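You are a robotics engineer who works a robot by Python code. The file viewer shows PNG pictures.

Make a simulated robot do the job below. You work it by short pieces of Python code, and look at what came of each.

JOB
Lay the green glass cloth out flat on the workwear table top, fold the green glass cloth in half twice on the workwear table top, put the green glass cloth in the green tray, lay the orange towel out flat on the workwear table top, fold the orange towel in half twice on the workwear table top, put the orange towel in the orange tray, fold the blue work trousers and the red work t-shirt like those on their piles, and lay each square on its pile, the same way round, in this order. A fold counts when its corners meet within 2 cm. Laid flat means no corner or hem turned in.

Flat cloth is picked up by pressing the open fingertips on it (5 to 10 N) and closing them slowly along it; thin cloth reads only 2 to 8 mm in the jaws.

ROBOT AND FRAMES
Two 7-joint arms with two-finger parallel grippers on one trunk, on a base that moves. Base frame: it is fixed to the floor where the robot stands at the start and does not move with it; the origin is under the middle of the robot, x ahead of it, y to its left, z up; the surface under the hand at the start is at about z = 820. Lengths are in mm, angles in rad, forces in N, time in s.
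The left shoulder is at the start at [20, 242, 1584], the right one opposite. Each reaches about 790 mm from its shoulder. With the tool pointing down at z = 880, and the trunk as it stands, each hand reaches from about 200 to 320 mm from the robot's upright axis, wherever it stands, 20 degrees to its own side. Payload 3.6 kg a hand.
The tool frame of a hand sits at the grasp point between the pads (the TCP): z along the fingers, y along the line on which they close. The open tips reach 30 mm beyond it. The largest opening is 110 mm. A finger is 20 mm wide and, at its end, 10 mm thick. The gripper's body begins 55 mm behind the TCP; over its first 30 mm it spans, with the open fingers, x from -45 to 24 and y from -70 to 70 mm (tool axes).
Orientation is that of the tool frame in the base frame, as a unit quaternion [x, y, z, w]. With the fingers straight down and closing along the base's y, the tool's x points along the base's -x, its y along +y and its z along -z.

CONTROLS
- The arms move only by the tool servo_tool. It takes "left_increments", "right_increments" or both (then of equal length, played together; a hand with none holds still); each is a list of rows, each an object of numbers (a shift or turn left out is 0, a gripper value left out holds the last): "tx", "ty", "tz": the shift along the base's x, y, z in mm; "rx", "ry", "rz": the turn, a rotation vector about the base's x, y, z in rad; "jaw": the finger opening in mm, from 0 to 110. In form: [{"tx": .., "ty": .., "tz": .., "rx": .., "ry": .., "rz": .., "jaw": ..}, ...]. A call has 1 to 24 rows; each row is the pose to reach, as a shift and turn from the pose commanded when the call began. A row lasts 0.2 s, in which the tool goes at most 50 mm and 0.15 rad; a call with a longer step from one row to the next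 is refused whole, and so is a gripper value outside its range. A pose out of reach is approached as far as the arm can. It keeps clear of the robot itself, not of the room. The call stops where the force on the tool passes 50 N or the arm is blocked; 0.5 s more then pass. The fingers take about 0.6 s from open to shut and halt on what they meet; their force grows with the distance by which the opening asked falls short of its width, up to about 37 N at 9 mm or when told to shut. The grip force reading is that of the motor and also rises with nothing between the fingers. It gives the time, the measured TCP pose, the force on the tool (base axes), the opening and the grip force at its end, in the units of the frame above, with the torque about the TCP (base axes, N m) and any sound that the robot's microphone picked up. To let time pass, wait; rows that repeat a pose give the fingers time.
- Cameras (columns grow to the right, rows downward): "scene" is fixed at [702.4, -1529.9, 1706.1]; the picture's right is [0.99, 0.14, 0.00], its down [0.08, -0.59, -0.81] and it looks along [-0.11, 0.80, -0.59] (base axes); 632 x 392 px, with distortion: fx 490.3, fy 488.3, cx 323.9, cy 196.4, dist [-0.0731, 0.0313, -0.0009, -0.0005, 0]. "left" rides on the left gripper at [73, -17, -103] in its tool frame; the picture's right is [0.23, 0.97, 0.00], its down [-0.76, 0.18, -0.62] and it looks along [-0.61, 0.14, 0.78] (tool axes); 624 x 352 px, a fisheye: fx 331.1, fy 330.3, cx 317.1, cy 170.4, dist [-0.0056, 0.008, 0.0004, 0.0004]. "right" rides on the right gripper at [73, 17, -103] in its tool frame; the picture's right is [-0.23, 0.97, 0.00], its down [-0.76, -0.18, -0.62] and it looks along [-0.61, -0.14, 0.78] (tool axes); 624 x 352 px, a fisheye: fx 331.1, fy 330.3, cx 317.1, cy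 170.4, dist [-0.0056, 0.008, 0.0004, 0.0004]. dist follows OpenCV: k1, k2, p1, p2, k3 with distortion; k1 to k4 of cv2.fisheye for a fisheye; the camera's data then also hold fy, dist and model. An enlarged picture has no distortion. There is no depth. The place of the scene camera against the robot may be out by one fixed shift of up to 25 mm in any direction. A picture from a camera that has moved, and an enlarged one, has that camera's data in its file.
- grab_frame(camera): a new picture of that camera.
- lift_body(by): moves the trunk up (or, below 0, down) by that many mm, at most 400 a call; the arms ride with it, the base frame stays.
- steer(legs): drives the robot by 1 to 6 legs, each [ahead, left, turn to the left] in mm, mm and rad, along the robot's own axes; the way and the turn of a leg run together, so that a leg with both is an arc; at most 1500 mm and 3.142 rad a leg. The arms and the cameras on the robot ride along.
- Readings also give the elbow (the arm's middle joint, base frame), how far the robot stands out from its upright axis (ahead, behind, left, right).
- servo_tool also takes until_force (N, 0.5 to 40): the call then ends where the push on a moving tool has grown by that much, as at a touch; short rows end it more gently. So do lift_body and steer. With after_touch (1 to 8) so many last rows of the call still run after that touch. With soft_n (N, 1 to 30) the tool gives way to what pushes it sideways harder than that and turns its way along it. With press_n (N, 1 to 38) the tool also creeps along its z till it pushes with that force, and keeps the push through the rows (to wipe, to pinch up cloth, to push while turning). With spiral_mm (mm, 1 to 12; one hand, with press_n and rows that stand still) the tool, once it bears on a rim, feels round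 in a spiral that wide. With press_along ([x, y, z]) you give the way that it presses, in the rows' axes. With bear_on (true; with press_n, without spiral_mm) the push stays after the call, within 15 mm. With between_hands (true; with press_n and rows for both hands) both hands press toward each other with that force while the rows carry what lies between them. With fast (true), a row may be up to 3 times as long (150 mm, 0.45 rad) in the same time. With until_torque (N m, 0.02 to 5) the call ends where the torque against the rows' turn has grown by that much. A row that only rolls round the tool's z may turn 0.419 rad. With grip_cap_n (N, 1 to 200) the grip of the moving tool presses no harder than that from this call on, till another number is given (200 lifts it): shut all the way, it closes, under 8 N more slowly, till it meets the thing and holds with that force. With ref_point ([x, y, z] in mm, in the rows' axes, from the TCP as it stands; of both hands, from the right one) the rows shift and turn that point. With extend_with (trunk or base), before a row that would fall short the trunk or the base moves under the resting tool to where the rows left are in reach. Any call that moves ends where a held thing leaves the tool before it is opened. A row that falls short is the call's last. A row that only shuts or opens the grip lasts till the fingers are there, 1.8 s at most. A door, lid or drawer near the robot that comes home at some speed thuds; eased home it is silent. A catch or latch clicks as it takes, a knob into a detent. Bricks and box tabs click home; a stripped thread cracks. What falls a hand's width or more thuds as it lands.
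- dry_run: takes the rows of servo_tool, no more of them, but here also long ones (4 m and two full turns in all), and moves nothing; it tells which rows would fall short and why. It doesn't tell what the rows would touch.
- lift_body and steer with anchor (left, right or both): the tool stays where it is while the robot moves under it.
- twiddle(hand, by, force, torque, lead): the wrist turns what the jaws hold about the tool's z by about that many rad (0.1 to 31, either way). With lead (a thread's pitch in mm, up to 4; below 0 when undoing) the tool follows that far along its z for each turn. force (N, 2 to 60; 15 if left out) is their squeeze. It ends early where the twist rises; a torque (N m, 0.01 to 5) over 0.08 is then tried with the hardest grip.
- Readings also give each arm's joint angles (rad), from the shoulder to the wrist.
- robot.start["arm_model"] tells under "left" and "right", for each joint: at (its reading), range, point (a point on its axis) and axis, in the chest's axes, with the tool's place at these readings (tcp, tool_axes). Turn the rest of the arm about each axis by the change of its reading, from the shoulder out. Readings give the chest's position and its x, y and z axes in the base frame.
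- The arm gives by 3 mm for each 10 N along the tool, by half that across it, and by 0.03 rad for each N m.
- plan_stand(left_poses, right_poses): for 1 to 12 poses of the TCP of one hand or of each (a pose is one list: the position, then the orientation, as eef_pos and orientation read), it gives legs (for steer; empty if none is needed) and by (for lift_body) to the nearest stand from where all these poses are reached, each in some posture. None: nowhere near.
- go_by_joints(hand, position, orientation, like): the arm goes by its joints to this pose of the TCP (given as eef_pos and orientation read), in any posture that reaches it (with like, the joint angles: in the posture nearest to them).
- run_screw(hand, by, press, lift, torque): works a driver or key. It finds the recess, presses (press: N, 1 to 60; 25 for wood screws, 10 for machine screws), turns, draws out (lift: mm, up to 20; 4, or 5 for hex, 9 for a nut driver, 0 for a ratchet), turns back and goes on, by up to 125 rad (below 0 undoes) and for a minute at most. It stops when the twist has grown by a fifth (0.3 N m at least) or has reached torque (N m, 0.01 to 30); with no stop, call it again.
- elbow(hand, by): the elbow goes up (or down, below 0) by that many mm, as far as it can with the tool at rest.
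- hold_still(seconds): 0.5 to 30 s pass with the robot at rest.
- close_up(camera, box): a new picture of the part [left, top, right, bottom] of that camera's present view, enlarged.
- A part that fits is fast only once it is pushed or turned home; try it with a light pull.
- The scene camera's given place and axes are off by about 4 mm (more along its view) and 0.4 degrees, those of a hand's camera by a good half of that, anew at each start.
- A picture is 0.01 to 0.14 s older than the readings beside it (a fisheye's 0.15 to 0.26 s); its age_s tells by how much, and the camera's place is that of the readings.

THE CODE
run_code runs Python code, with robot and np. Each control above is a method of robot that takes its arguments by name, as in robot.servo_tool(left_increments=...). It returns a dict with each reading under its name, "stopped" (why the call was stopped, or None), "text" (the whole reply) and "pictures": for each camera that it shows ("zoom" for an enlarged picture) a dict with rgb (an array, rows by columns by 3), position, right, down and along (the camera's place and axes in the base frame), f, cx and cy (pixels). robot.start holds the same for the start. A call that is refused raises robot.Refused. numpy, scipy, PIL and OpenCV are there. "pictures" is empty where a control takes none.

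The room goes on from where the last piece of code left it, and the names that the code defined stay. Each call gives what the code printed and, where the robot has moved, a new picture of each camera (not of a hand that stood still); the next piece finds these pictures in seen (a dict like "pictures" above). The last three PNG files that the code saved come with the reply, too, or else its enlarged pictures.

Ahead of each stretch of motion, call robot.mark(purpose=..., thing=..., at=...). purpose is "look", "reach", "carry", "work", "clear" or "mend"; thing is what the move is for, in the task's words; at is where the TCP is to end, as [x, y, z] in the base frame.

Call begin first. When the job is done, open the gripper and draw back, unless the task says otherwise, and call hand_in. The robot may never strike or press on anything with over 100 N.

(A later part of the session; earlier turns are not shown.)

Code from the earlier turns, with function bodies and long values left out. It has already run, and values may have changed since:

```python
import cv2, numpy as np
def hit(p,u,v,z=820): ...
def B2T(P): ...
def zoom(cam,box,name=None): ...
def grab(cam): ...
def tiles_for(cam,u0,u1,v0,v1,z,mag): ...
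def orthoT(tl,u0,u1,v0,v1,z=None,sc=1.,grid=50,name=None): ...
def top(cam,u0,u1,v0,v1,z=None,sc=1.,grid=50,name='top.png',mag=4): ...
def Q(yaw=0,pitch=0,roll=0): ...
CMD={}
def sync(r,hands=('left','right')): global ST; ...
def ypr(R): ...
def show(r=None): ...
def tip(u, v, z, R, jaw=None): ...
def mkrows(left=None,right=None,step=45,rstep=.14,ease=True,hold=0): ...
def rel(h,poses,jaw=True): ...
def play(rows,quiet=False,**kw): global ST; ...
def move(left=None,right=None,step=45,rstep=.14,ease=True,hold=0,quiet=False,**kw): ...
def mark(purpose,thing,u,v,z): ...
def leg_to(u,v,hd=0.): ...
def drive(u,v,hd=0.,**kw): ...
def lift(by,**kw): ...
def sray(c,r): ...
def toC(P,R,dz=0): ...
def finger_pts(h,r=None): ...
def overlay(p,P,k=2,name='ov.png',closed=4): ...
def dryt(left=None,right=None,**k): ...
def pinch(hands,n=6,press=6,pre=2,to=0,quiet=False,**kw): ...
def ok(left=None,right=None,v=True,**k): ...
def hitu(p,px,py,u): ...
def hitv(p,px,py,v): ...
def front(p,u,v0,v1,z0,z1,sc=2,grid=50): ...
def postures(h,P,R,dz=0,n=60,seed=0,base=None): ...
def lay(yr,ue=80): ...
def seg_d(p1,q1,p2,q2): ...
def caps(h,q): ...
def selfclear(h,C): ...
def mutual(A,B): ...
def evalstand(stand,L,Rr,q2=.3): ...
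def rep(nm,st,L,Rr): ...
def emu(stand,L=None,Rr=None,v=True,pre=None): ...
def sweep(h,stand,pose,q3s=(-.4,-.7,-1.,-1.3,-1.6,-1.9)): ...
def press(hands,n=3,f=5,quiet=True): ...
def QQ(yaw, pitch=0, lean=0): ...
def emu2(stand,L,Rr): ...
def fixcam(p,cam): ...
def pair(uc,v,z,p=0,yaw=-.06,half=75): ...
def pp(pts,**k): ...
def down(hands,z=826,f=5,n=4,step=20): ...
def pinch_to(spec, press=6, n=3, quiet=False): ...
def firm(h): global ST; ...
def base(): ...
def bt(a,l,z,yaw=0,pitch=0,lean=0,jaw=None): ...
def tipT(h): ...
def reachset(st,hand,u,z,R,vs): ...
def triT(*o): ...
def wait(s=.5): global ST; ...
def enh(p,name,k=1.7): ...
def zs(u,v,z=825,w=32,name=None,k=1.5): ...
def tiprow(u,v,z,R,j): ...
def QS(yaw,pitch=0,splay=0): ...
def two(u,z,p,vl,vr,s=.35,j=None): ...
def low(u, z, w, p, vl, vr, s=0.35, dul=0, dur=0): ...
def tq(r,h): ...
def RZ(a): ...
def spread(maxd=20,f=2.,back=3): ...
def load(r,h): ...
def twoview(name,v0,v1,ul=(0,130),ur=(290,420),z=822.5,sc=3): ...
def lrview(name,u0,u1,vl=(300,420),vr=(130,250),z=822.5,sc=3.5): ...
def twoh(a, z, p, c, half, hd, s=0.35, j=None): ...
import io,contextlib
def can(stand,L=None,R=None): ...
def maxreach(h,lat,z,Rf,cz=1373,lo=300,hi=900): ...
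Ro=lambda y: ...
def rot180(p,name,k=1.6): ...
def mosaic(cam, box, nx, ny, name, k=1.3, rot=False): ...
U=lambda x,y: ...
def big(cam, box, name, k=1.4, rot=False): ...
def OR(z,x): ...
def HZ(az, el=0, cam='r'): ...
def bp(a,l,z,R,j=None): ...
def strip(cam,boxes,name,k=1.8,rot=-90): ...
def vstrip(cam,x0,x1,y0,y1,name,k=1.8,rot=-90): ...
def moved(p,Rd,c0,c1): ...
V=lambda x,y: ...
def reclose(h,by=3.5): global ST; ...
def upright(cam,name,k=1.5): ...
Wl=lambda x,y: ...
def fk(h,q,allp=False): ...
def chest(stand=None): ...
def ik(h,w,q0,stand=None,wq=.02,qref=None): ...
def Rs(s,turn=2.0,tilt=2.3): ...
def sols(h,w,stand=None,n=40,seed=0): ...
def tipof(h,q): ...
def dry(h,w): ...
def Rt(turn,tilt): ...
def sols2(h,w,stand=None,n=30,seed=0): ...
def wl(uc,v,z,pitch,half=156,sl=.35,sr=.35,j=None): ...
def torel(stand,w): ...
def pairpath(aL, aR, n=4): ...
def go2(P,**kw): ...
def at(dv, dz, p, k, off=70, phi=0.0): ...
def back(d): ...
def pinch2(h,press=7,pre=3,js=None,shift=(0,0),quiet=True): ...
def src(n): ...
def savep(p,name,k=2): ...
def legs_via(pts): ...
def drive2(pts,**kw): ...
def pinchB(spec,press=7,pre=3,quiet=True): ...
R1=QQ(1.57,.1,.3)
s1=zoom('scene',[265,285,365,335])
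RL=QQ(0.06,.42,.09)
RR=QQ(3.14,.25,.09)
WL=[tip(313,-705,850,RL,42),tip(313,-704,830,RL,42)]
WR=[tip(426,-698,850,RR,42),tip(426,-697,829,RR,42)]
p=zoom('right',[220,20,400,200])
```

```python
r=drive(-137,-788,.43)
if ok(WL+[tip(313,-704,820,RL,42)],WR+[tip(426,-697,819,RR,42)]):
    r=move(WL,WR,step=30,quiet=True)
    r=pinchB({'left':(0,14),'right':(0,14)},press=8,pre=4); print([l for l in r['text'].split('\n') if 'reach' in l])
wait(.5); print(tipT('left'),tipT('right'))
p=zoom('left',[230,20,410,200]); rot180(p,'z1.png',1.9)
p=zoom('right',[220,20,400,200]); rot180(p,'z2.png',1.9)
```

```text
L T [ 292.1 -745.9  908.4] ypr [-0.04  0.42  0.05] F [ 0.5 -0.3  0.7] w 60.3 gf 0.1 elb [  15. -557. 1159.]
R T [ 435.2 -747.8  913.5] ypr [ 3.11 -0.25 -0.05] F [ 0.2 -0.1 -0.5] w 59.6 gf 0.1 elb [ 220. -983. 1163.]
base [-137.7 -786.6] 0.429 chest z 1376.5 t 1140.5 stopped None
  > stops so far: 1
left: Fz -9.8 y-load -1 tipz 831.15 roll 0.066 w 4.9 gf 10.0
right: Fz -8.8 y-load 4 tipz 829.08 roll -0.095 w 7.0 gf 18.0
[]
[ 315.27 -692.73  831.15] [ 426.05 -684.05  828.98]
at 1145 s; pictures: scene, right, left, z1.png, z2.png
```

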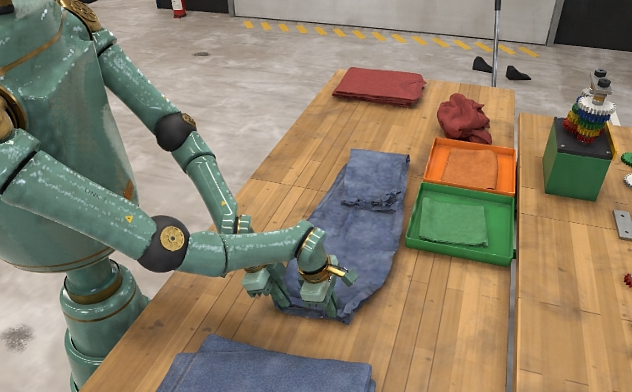

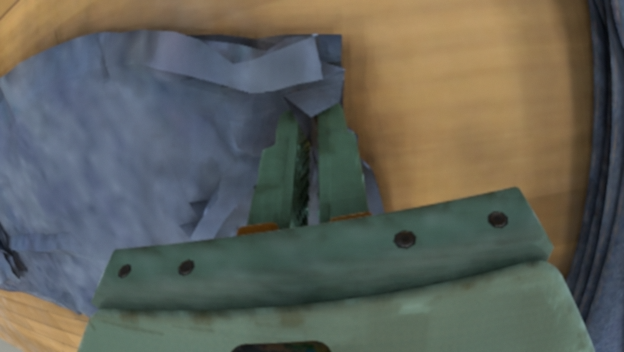

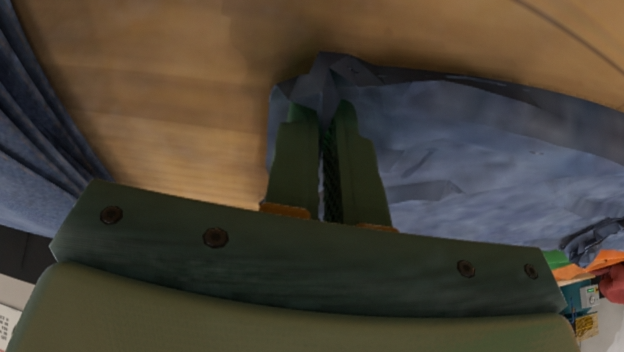

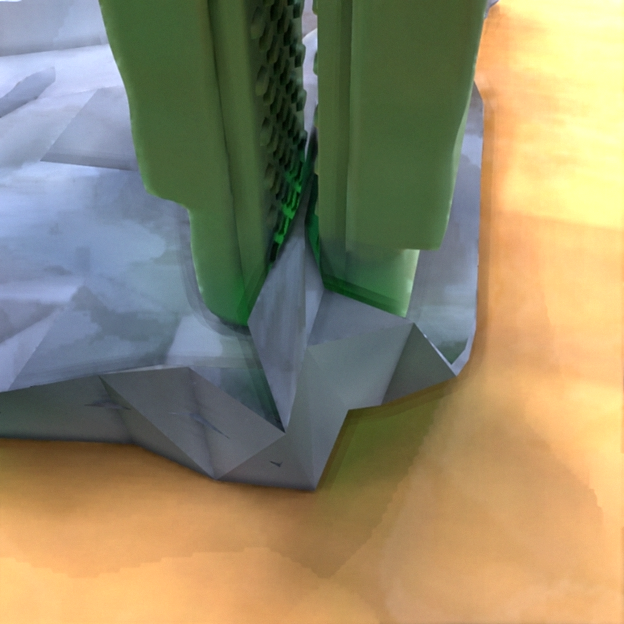

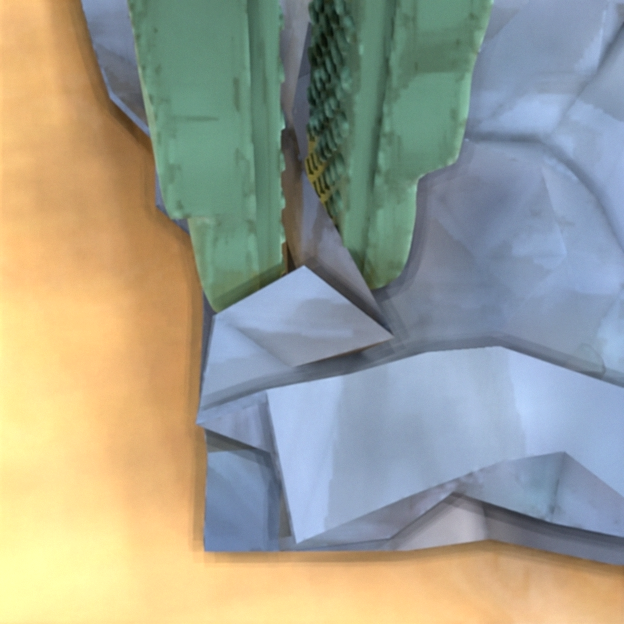

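```python
reclose('left'); reclose('right')
mark('work','blue work trousers',420,-680,905)
WL=[tip(315,-684,878,QQ(.06,.42,.05))]; WR=[tip(426,-675,876,QQ(3.14,.25,.05))]
if ok(WL,WR): r=move(WL,WR,step=20,hold=3)
s1=zoom('scene',[265,280,365,335]); enh(s1,'z2.png',1.9)
```

```text
left 4.0 36.7
right 4.0 36.9
L T [ 301.6 -682.3  901.8] ypr [0.04 0.42 0.03] F [ 0.7  0.5 -0.7] w 3.9 gf 36.5 elb [   9. -519. 1155.]
R T [ 416.8 -674.8  901.4] ypr [ 3.12 -0.25 -0.05] F [-1.6  0.6 -0.9] w 3.9 gf 37.1 elb [ 213. -914. 1170.]
base [-137.7 -786.6] 0.429 chest z 1376.1 t 1150.5 stopped None
  > left joints allow a turn about the tool's z of: [2.967, -1.571] | right joints allow a turn about the tool's z of: [4.014, -1.396] | stops so far: 1
at 1151 s; pictures: scene, right, left, z2.png
```

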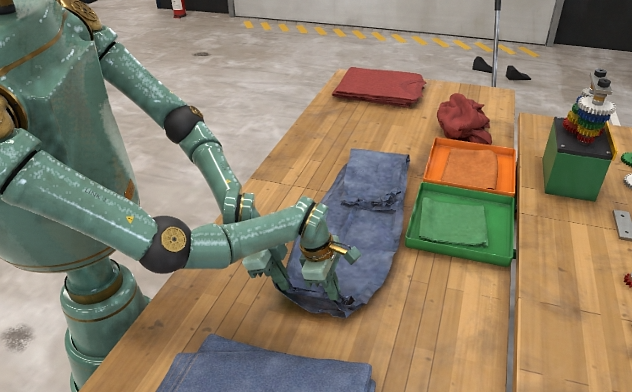

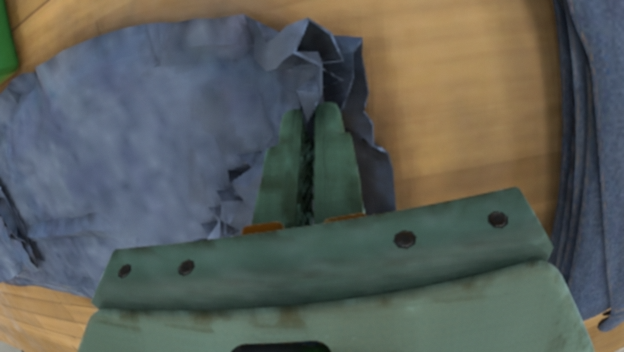

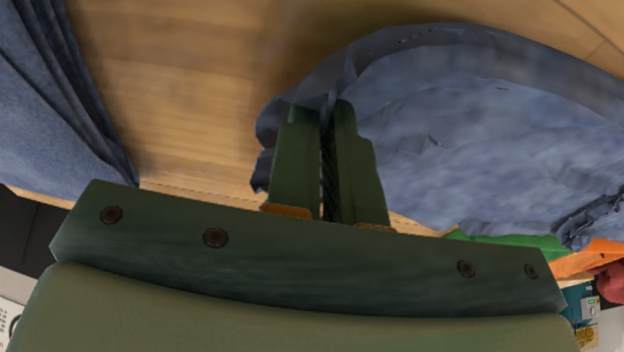

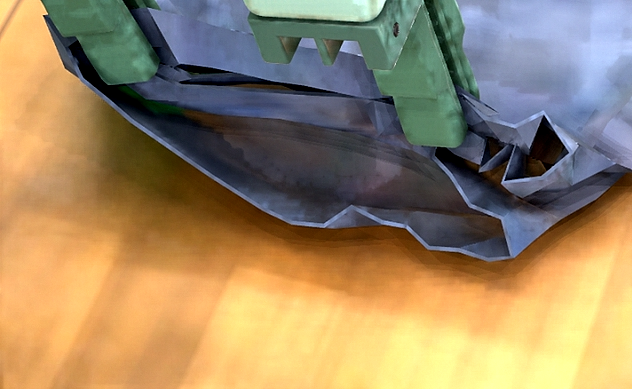

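```python
WL=[tip(312,-668,925,QQ(.06,.42,0)),tip(306,-640,985,QQ(.06,.42,-.1))]; WR=[tip(423,-659,925,QQ(3.14,.25,0)),tip(417,-631,985,QQ(3.14,.25,-.1))]
st=(-160,-195,.43,1376)
print(can(st,[tip(283,-48,985,QQ(.06,.42,-.1)),tip(253,-10,860,QQ(.06,.42,-.2)),tip(253,35,860,QQ(.06,.42,-.05))],[tip(394,-40,985,QQ(3.14,.25,-.1)),tip(364,-2,860,QQ(3.14,.25,-.2)),tip(364,43,860,QQ(3.14,.25,-.05))]))
for st in [(-140,-150,.43,1376),(-140,-110,.43,1376),(-140,-195,.43,1376)]:
    print(st,[can(st,[tip(253,-10,860,QQ(.06,.42,l)),tip(253,35,860,QQ(.06,.42,l+.15))],[tip(364,-2,860,QQ(3.14,.3,l)),tip(364,43,860,QQ(3.14,.3,l+.15))]) for l in (0,-.15,-.3)])
```

```text
False
(-140, -150, 0.43, 1376) [True, True, False]
(-140, -110, 0.43, 1376) [True, True, True]
(-140, -195, 0.43, 1376) [True, False, False]
at 1151 s; pictures: scene
```

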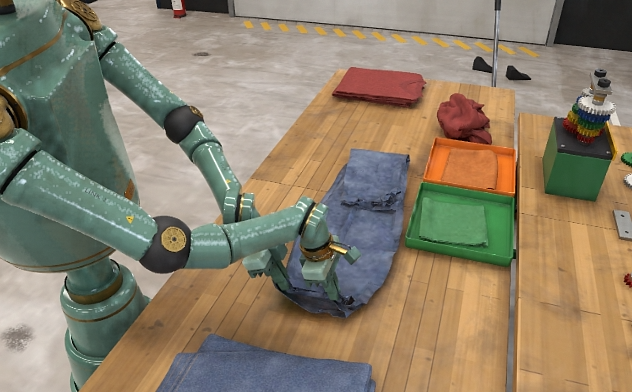

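```python
mark('work','blue work trousers',385,-150,1015)
WL=[tip(311,-672,925,QQ(.06,.42,0)),tip(304,-645,985,QQ(.06,.42,-.12))]; WR=[tip(422,-663,925,QQ(3.14,.25,0)),tip(415,-636,985,QQ(3.14,.25,-.12))]
if ok(WL,WR):
    r=move(WL,WR,step=30,quiet=True)
    r=drive(-150,-270,.43)
wait(.5); print(tipT('left'),tipT('right'))
s1=zoom('scene',[280,110,440,260]); enh(s1,'z2.png',1.8)
```

```text
L T [ 275.8 -125.4 1008.6] ypr [ 0.12  0.4  -0.15] F [ 0.5 -0.2 -0.2] w 3.9 gf 36.7 elb [ -22.   78. 1167.]
R T [ 393.1 -116.4 1012.5] ypr [-3.11 -0.24  0.13] F [-0.9 -0.5 -0.8] w 4.0 gf 37.5 elb [ 207. -348. 1210.]
base [-152.9 -278.3] 0.439 chest z 1376.0 t 1155.5 stopped None
  > stops so far: 1
[ 288.2  -128.    981.29] [ 398.64 -121.79  982.83]
at 1157 s; pictures: scene, right, left, z2.png
```

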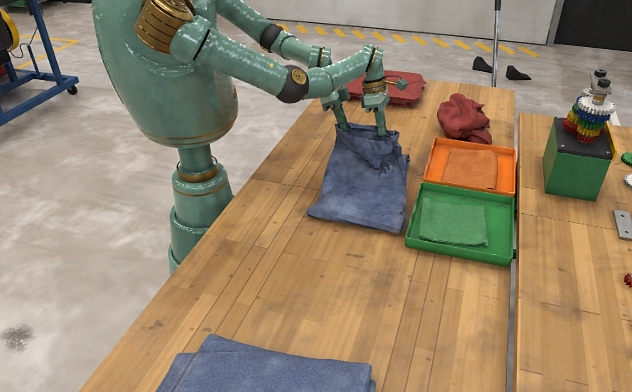

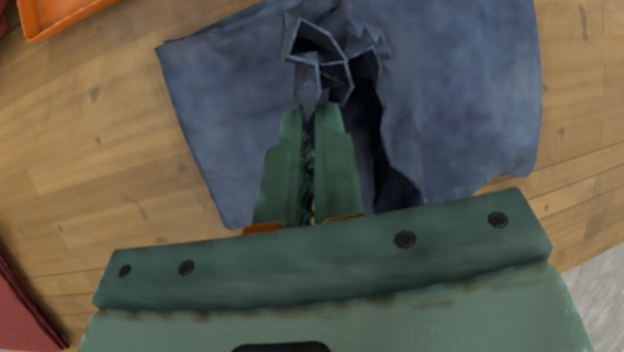

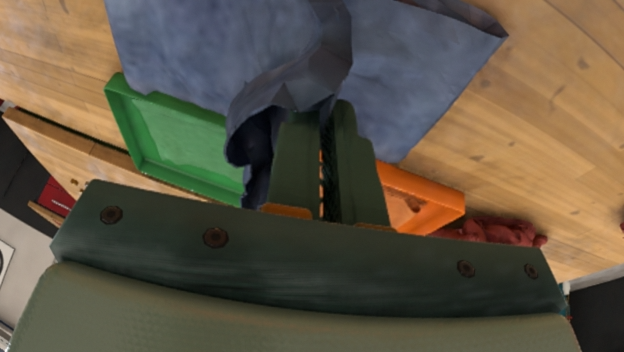

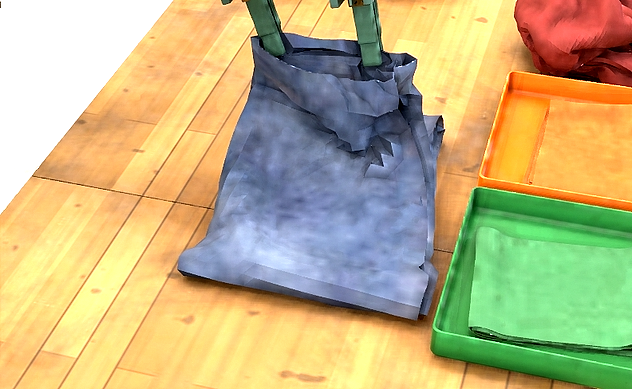

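```python
mark('work','blue work trousers',358,0,890)
WL=[tip(272,-70,940,QQ(.06,.42,-.05))]; WR=[tip(383,-62,941,QQ(3.14,.3,-.05))]
if ok(WL,WR):
    r=move(WL,WR,step=30,quiet=True)
    r=drive(-140,-125,.43,anchor='both')
    WL=[tip(260,-32,905,QQ(.06,.42,-.15)),tip(253,-10,872,QQ(.06,.42,-.25))]; WR=[tip(371,-24,905,QQ(3.14,.3,-.15)),tip(364,-2,874,QQ(3.14,.3,-.25))]
    if ok(WL,WR): r=move(WL,WR,step=20,hold=3)
s1=zoom('scene',[290,120,420,250]); enh(s1,'z2.png',1.8)
```

```text
L T [260.8 -69.6 966. ] ypr [ 0.08  0.41 -0.08] F [ 0.4 -0.2 -0.7] w 3.9 gf 36.5 elb [  -6.  156. 1140.]
R T [374.3 -61.4 968.3] ypr [-3.14 -0.3   0.05] F [ 0.2 -0.7 -0.5] w 4.0 gf 37.6 elb [ 207. -318. 1149.]
base [-138.6 -123. ] 0.422 chest z 1375.3 t 1162.1 stopped None
  > stops so far: 1
L T [242.1  -3.6 898.9] ypr [ 0.18  0.39 -0.3 ] F [ 1.2 -2.2 -0.2] w 4.0 gf 36.8 elb [ -57.  219. 1124.]
R T [355.3   5.8 904.3] ypr [-3.07 -0.29  0.25] F [ 0.5  0.3 -1.6] w 4.0 gf 36.9 elb [ 187. -202. 1165.]
base [-138.5 -123.1] 0.422 chest z 1375.3 t 1164.6 stopped None
  > left joints allow a turn about the tool's z of: [2.967, -2.094] | right joints allow a turn about the tool's z of: [3.665, -1.745] | stops so far: 1
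at 1165 s; pictures: scene, right, left, z2.png
```

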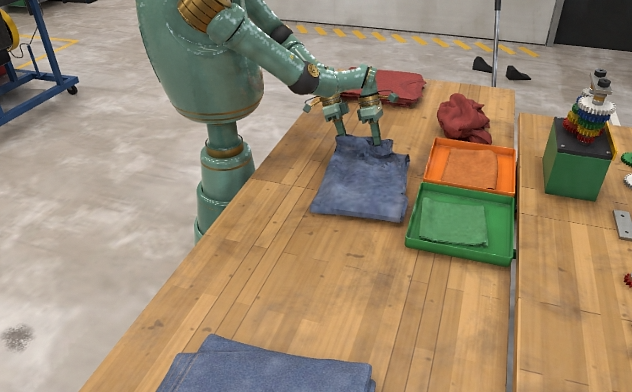

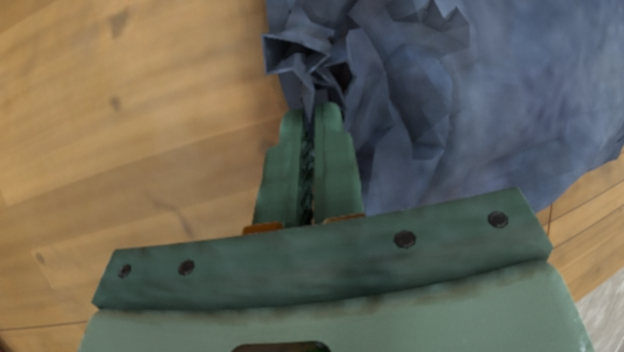

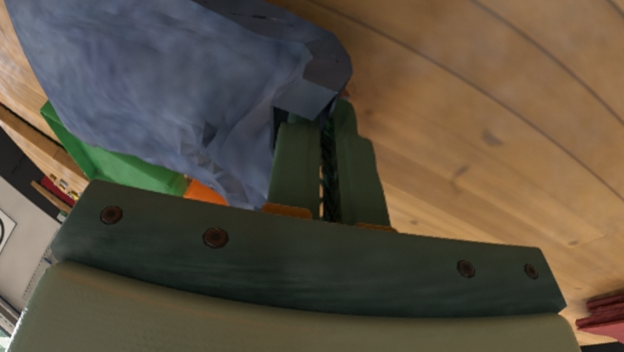

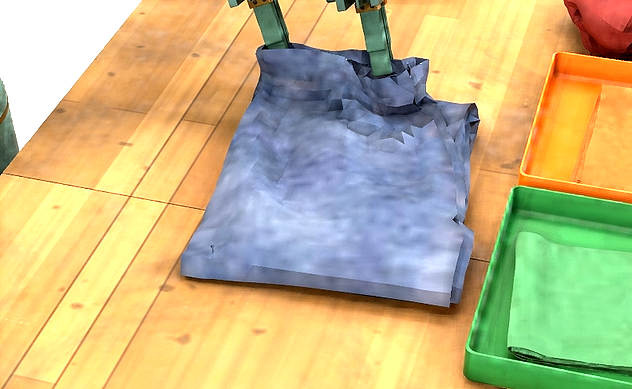

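```python
print(B2T(hit(s1,184,276,832)),B2T(hit(s1,452,306,832)))
RLn=QQ(.06,.42,-.25); RRn=QQ(3.14,.3,-.25)
WL=[tip(251,0,868,RLn,20),tip(250,38,862,QQ(.06,.42,-.2),20),tip(250,50,868,QQ(.06,.42,-.15),22),tip(250,52,915,QQ(.06,.35,-.1),30)]
WR=[tip(362,8,872,RRn,20),tip(361,46,866,QQ(3.14,.3,-.2),20),tip(361,58,872,QQ(3.14,.3,-.15),22),tip(361,58,920,QQ(3.14,.3,-.1),30)]
mark('clear','blue work trousers',355,60,950)
if ok(WL,WR): r=move(WL,WR,step=15,hold=3)
s1=zoom('scene',[310,125,420,193]); enh(s1,'z2.png',1.8)
tl=top('scene',150,560,-420,150,z=845,sc=1.6,name='z1.png')
```

```text
[ 254.69 -359.18  832.  ] [ 507.33 -326.85  832.  ]
L T [239.4  54.  943.8] ypr [ 0.11  0.35 -0.13] F [ 0.  -0.2 -0.2] w 29.3 gf 0.1 elb [ -48.  254. 1148.]
R T [350.5  61.3 950.3] ypr [-3.11 -0.3   0.11] F [ 0.  -0.6 -0.3] w 29.2 gf 0.1 elb [ 187. -186. 1181.]
base [-138.5 -123.1] 0.422 chest z 1375.1 t 1167.2 stopped None
  > left joints allow a turn about the tool's z of: [2.967, -2.094] | right joints allow a turn about the tool's z of: [2.967, -1.745] | stops so far: 1
at 1167 s; pictures: scene, right, left, z2.png, z1.png
```

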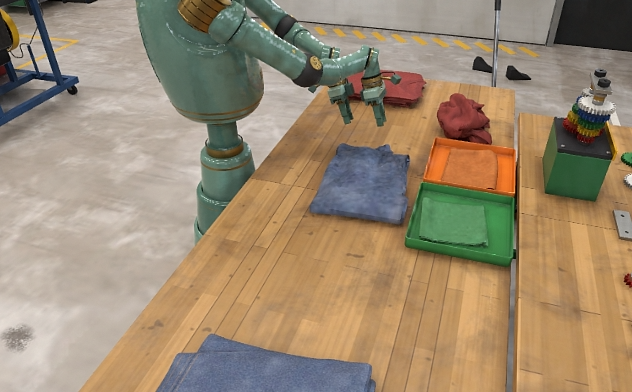

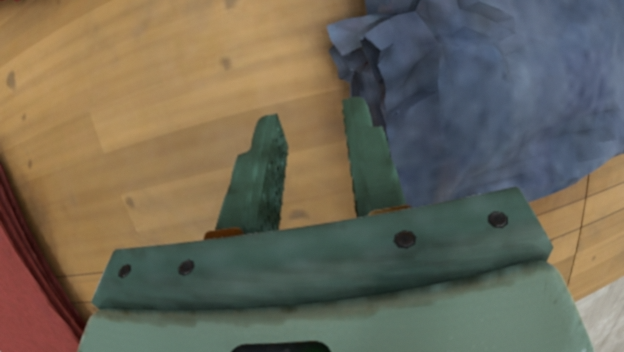

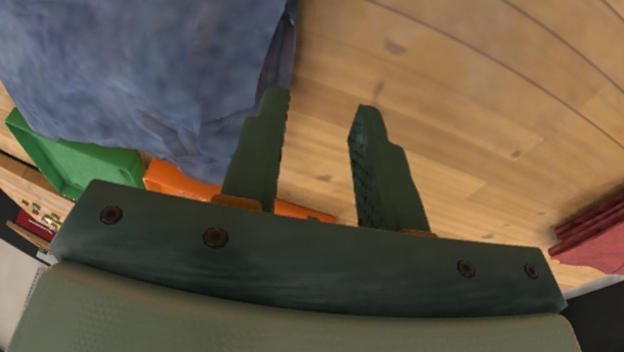

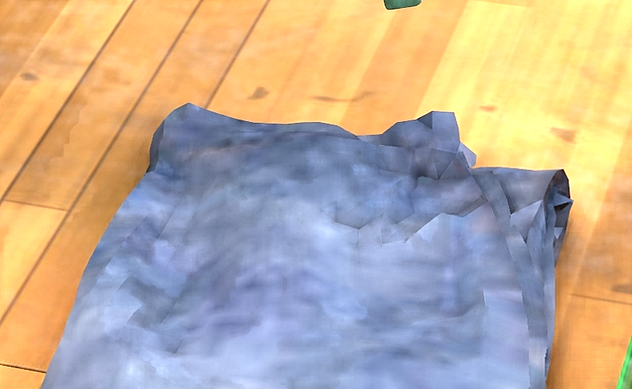

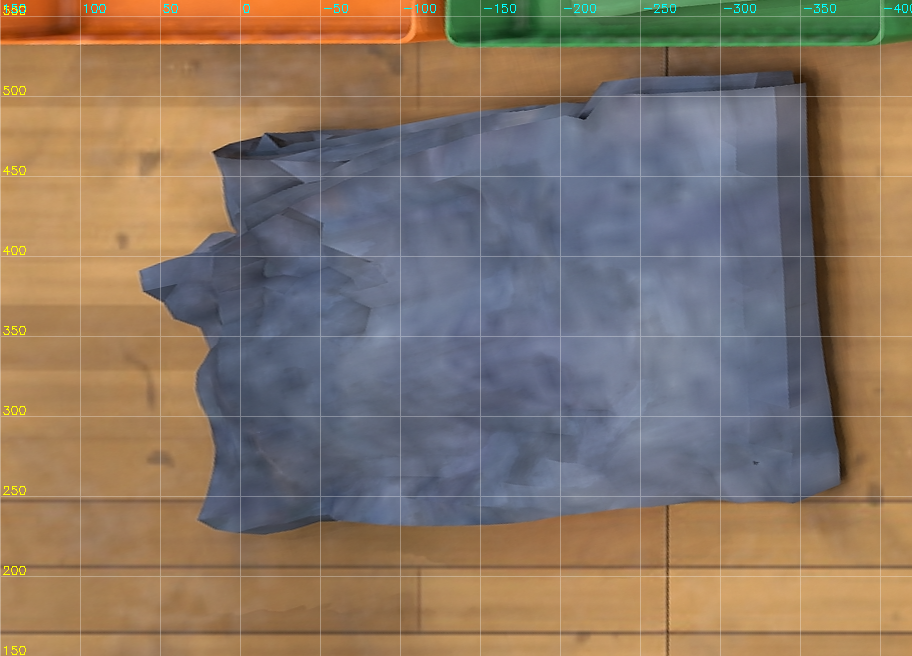

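```python
pr=zoom('right',[310,0,470,160]); enh(pr,'z1.png',2.0)
pl=zoom('left',[150,0,330,180]); rot180(pl,'z2.png',2.0)
s1=zoom('scene',[362,138,402,163]); enh(s1,'z3.png',1.9)
```

```text
at 1167 s; pictures: z1.png, z2.png, z3.png
```

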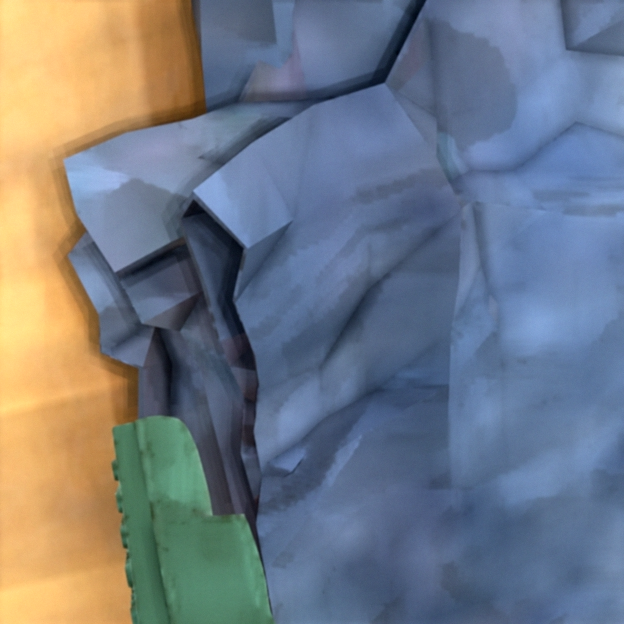

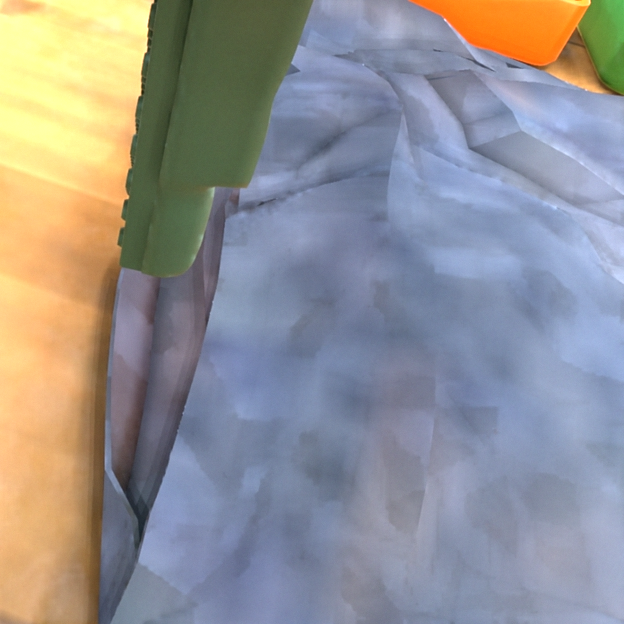

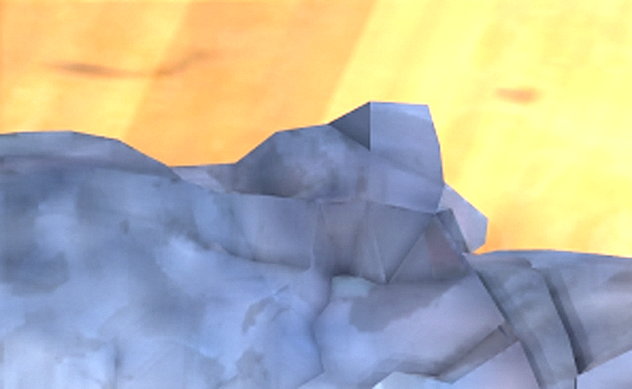

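```python
print('top corner',triT((s1,428,105),(pr,195,192)))
print('top corner2',triT((s1,371,102),(pr,245,247)))
print('low corner',triT((s1,487,220),(pr,65,160)),triT((s1,445,185),(pr,118,272)))
print('wrinkle',triT((s1,385,283),(pr,463,205)),triT((s1,438,212),(pr,386,85)))
tl=top('right',300,500,-120,80,z=860,sc=4,grid=25,name='z1.png',mag=3)
```

```text
top corner (array([397.5,  16.5, 871.5]), array([1.5, 1.5]))
top corner2 (array([386.4,   9.8, 874.1]), array([1.1, 1.1]))
low corner (array([409.7,  34.7, 833.8]), array([1.5, 1.5])) (array([393.3,  30.2, 843.8]), array([8.4, 8.4]))
wrinkle (array([392.1, -34.7, 856.5]), array([9.4, 9.4])) (array([407.4, -19.8, 866.7]), array([1.8, 1.8]))
at 1167 s; pictures: z1.png
```

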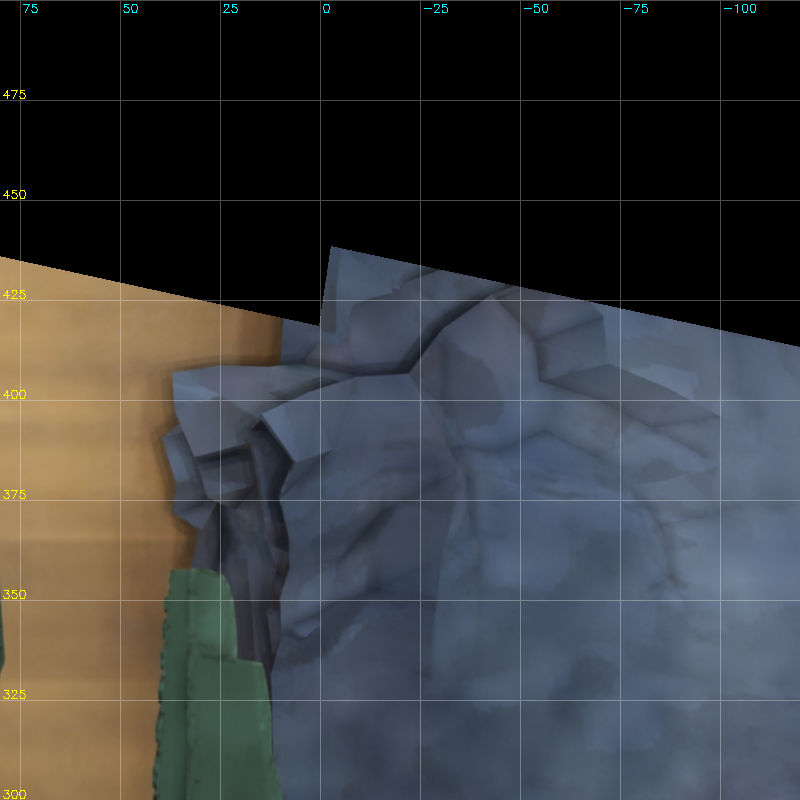

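```python
C0=np.array([372.,-165.]); C1=np.array([300.,-165.]); ANG=np.pi/2-.075
def rotpair(s,z,j=4):
    a=ANG*s; c=C0+(C1-C0)*min(1,s*2.2); M=np.array([[np.cos(a),-np.sin(a)],[np.sin(a),np.cos(a)]]); d=M@np.array([50.,85.])
    return tip(*(c+d),z,QQ(-1.9+a*.9,.3-.2*s,-.12),j),tip(*(c-d),z,QQ(.4+a*.9,.1+.1*s,.12),j)
P=[rotpair(s,840) for s in np.linspace(0,1,7)]
print(can((-138,-165,0,1375),[a for a,b in P],[b for a,b in P]))
with contextlib.redirect_stdout(io.StringIO()) as f: emu2((-138,-165,0,1375),[a for a,b in P],[b for a,b in P])
print(f.getvalue())
```

```text
True
(-138, -165, 0, 1375) every row is in reach;
at 1167 s; pictures: scene
```

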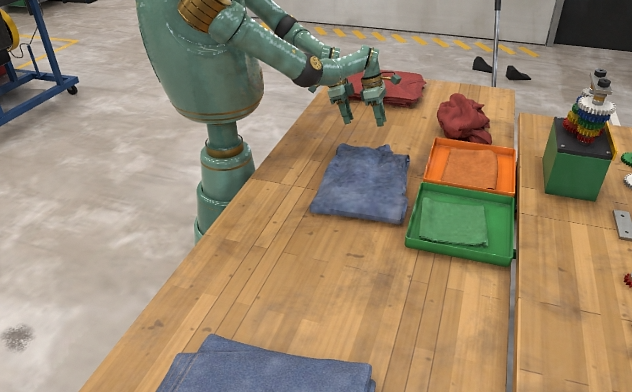

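```python
def rotpair(s,z,j=6):
    a=ANG*s; c=C0+(C1-C0)*min(1,s*2.2); M=np.array([[np.cos(a),-np.sin(a)],[np.sin(a),np.cos(a)]]); d=M@np.array([50.,85.])
    return tip(*(c+d),z,QQ(-2.0+a*.6,.3-.2*s,-.12),j),tip(*(c-d),z,QQ(1.1+a*.6,.1+.1*s,.12),j)
mark('reach','blue work trousers',420,-80,870)
r=drive(-138,-165,0)
l0,r0=rotpair(0,900); l1,r1=rotpair(0,846)
P=[rotpair(s,838) for s in np.linspace(0,1,7)]
if ok([l0,l1]+[a for a,b in P],[r0,r1]+[b for a,b in P]):
    r=move([l0,l1],[r0,r1],quiet=True)
    r=press(['left','right'],n=6,f=8); print(load(r,'left'),load(r,'right')); show(r)
```

```text
L T [ 278.6 -155.5  943.2] ypr [-0.31  0.34 -0.12] F [-0.2  0.1  0.1] w 29.3 gf 0.1 elb [  98.  146. 1149.]
R T [ 384.4 -195.3  948.3] ypr [ 2.75 -0.3   0.11] F [-0.4  0.4 -0.2] w 29.2 gf 0.0 elb [ 132. -353. 1179.]
base [-135.5 -161.7] 0.007 chest z 1376.5 t 1169.2 stopped None
  > stops so far: 1
left: Fz -3.3 y-load -29 tipz 839.79 roll 0.311 w 6.6 right: Fz -2.0 y-load -5 tipz 837.37 roll -0.033 w 6.0
L T [415.5 -76.8 868.3] ypr [-1.98 -0.01  0.32] F [-1.6  0.2  4.8] w 6.6 gf 0.5 elb [ 142.   75. 1187.]
R T [ 321.1 -251.8  867. ] ypr [ 1.1   0.15 -0.03] F [ 0.1 -1.2  3.2] w 6.0 gf 0.0 elb [  47. -407. 1105.]
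base [-135.4 -161.6] 0.007 chest z 1375.8 t 1175.3 stopped None
  > left joints allow a turn about the tool's z of: [1.92, -4.189] | right joints allow a turn about the tool's z of: [1.571, -3.142] | stops so far: 1
at 1175 s; pictures: scene, right, left
```

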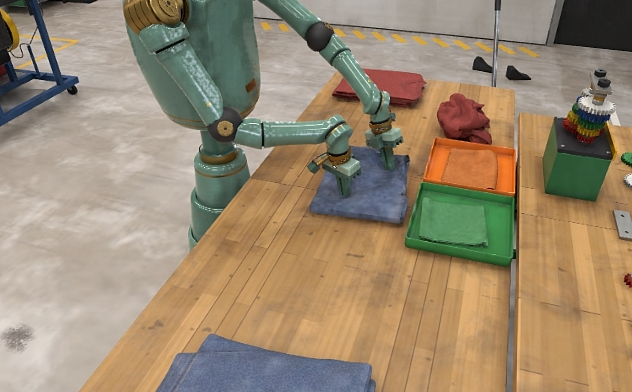

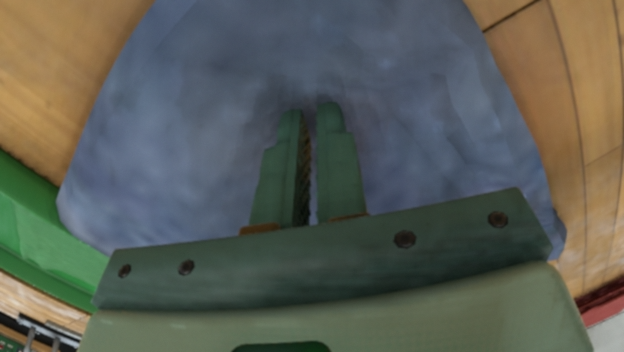

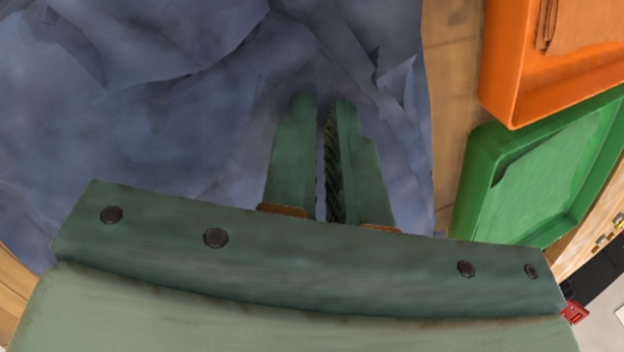

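```python
def rotrun(s0,s1,n):
    zl,zr=tipT('left')[2],tipT('right')[2]; rows={'left':[],'right':[]}
    for s in [s0]*2+list(np.linspace(s0,s1,n+1)[1:]):
        rows['left'].append(rotpair(s,zl)[0]); rows['right'].append(rotpair(s,zr)[1])
    r=play(rows,False,press_n=8); print(load(r,'left'),load(r,'right')); return r
mark('work','blue work trousers',270,-70,868)
r=rotrun(0,.5,10)
tl=top('scene',50,560,-420,150,z=845,sc=1.6,name='z1.png')
```

```text
L T [281.5 -69.1 864.4] ypr [-1.55  0.13  0.21] F [ 7.4 -0.5 19.2] w 4.8 gf 0.0 elb [  91.  180. 1155.]
R T [ 315.7 -264.5  862.9] ypr [ 1.55  0.12 -0.14] F [-4.1 -0.2  9.8] w 6.0 gf 0.1 elb [  44. -430. 1100.]
base [-135.5 -161.6] 0.007 chest z 1376.2 t 1178.2 stopped None
  > left joints allow a turn about the tool's z of: [3.491, -3.665] | right joints allow a turn about the tool's z of: [1.92, -2.793] | stops so far: 1
left: Fz -16.9 y-load -8 tipz 835.34 roll 0.211 w 4.8 right: Fz -10.3 y-load 2 tipz 833.44 roll -0.143 w 6.0
at 1178 s; pictures: scene, right, left, z1.png
```

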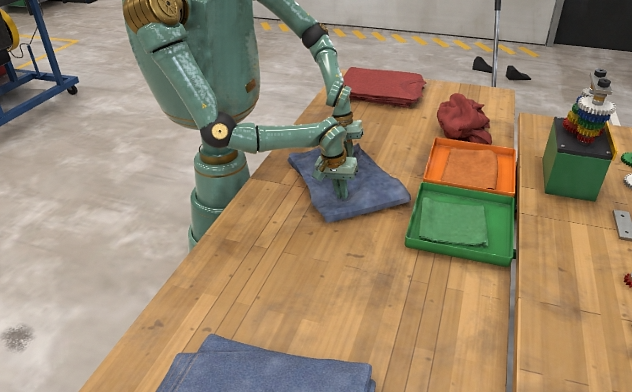

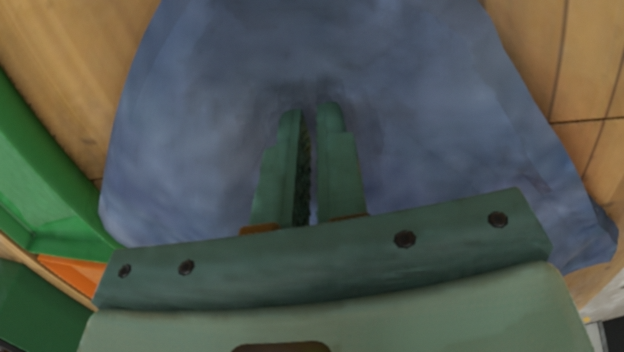

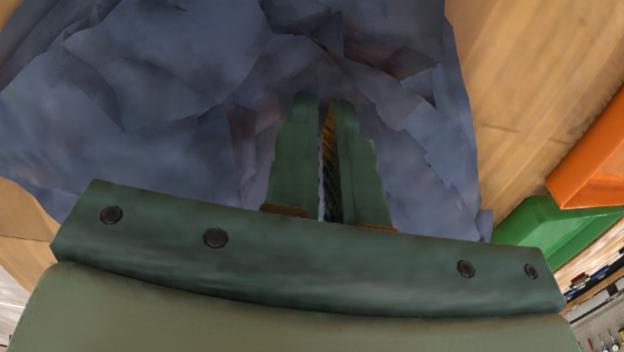

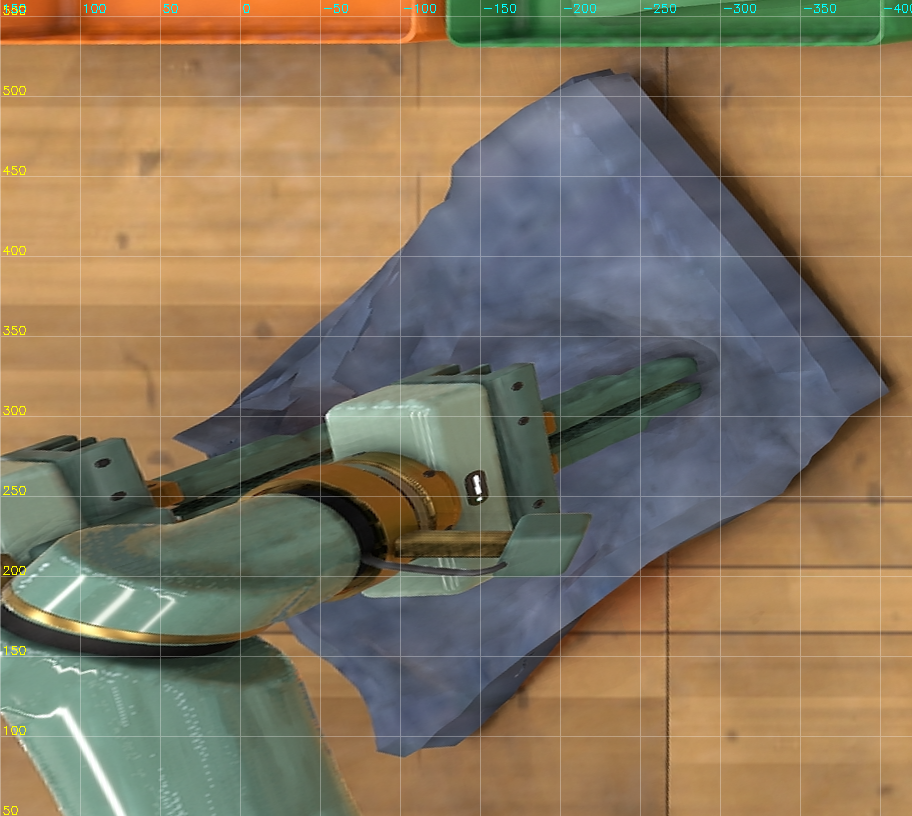

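```python
def rotpair(s,z,j=6):
    a=ANG*s; c=C0+(C1-C0)*min(1,s*2.2)+np.array([-25.,0])*np.clip((s-.5)*5,0,1); M=np.array([[np.cos(a),-np.sin(a)],[np.sin(a),np.cos(a)]]); d=M@np.array([50.,85.])
    return tip(*(c+d),z,QQ(-2.0+a*.6,.3-.2*s,-.12),j),tip(*(c-d),z,QQ(1.1+a*.6,.1+.1*s,.12),j)
P=[rotpair(s,834) for s in np.linspace(.5,1,5)]
mark('work','blue work trousers',190,-105,865)
if ok([a for a,b in P],[b for a,b in P]):
    r=rotrun(.5,1,9)
tl=top('scene',0,560,-420,150,z=845,sc=1.6,name='z1.png')
```

```text
L T [ 189.2 -101.4  864.9] ypr [-1.1   0.15  0.03] F [4.6 2.8 9.9] w 5.9 gf 0.2 elb [  53.  175. 1127.]
R T [ 348.2 -226.5  865.4] ypr [ 1.99  0.03 -0.23] F [-2.8 -1.1  3.5] w 6.1 gf 0.5 elb [  79. -404. 1123.]
base [-135.4 -161.6] 0.007 chest z 1375.2 t 1180.9 stopped None
  > left joints allow a turn about the tool's z of: [4.014, -2.967] | right joints allow a turn about the tool's z of: [2.269, -2.269] | stops so far: 1
left: Fz -9.7 y-load 1 tipz 835.24 roll 0.027 w 5.9 right: Fz -4.1 y-load 23 tipz 836.21 roll -0.229 w 6.1
at 1181 s; pictures: scene, right, left, z1.png
```

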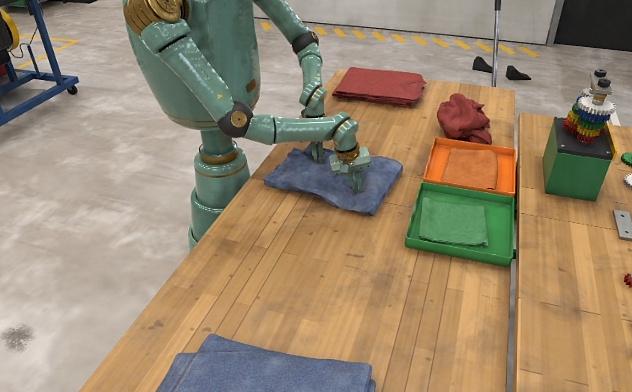

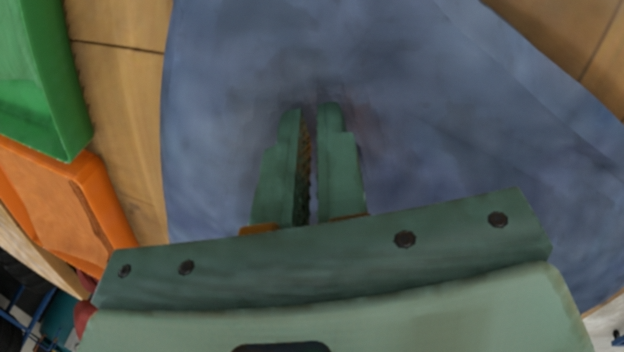

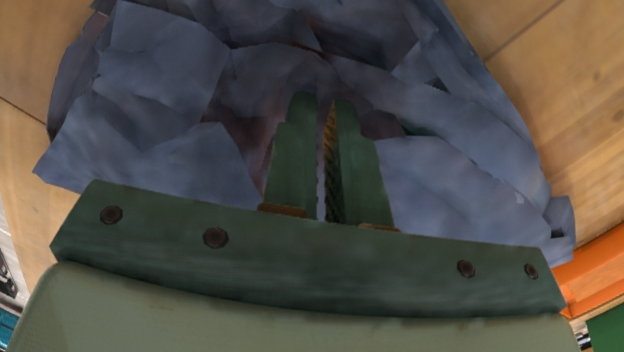

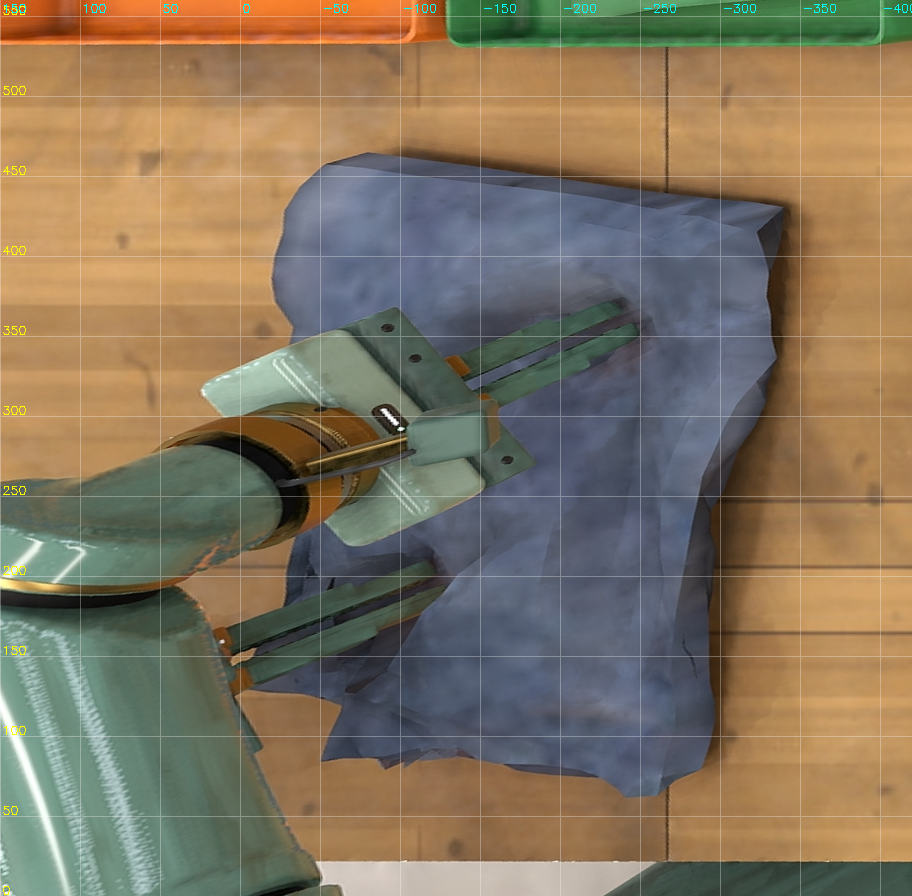

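```python
mark('clear','blue work trousers',190,-60,1000)
WL=[tip(190,-97,880,CMD['left'][1],6),tip(170,-30,975,QQ(-1.57,.1,-.1),60)]
WR=[tip(354,-226,880,CMD['right'][1],6),tip(200,-320,975,QQ(1.57,.1,.1),60)]
if ok(WL,WR): r=move(WL,WR,hold=3)
s1=zoom('scene',[255,135,415,235]); enh(s1,'z2.png',1.8)
tl=top('scene',0,560,-420,100,z=845,sc=1.6,name='z1.png')
```

```text
!! left off by 5.9 0.009
L T [ 162.2  -29.4 1002.3] ypr [-1.57  0.1   0.09] F [-0.8  0.7 -0.4] w 59.6 gf 0.1 elb [  66.  266. 1196.]
R T [ 198.1 -324.1 1002.5] ypr [ 1.57  0.1  -0.1 ] F [-0.8  0.5  0. ] w 59.7 gf 0.0 elb [ -33. -514. 1094.]
base [-135.4 -161.6] 0.007 chest z 1375.5 t 1184.4 stopped None
  > left joints allow a turn about the tool's z of: [3.491, -2.618] | right joints allow a turn about the tool's z of: [2.443, -3.142] | stops so far: 1
at 1184 s; pictures: scene, right, left, z2.png, z1.png
```

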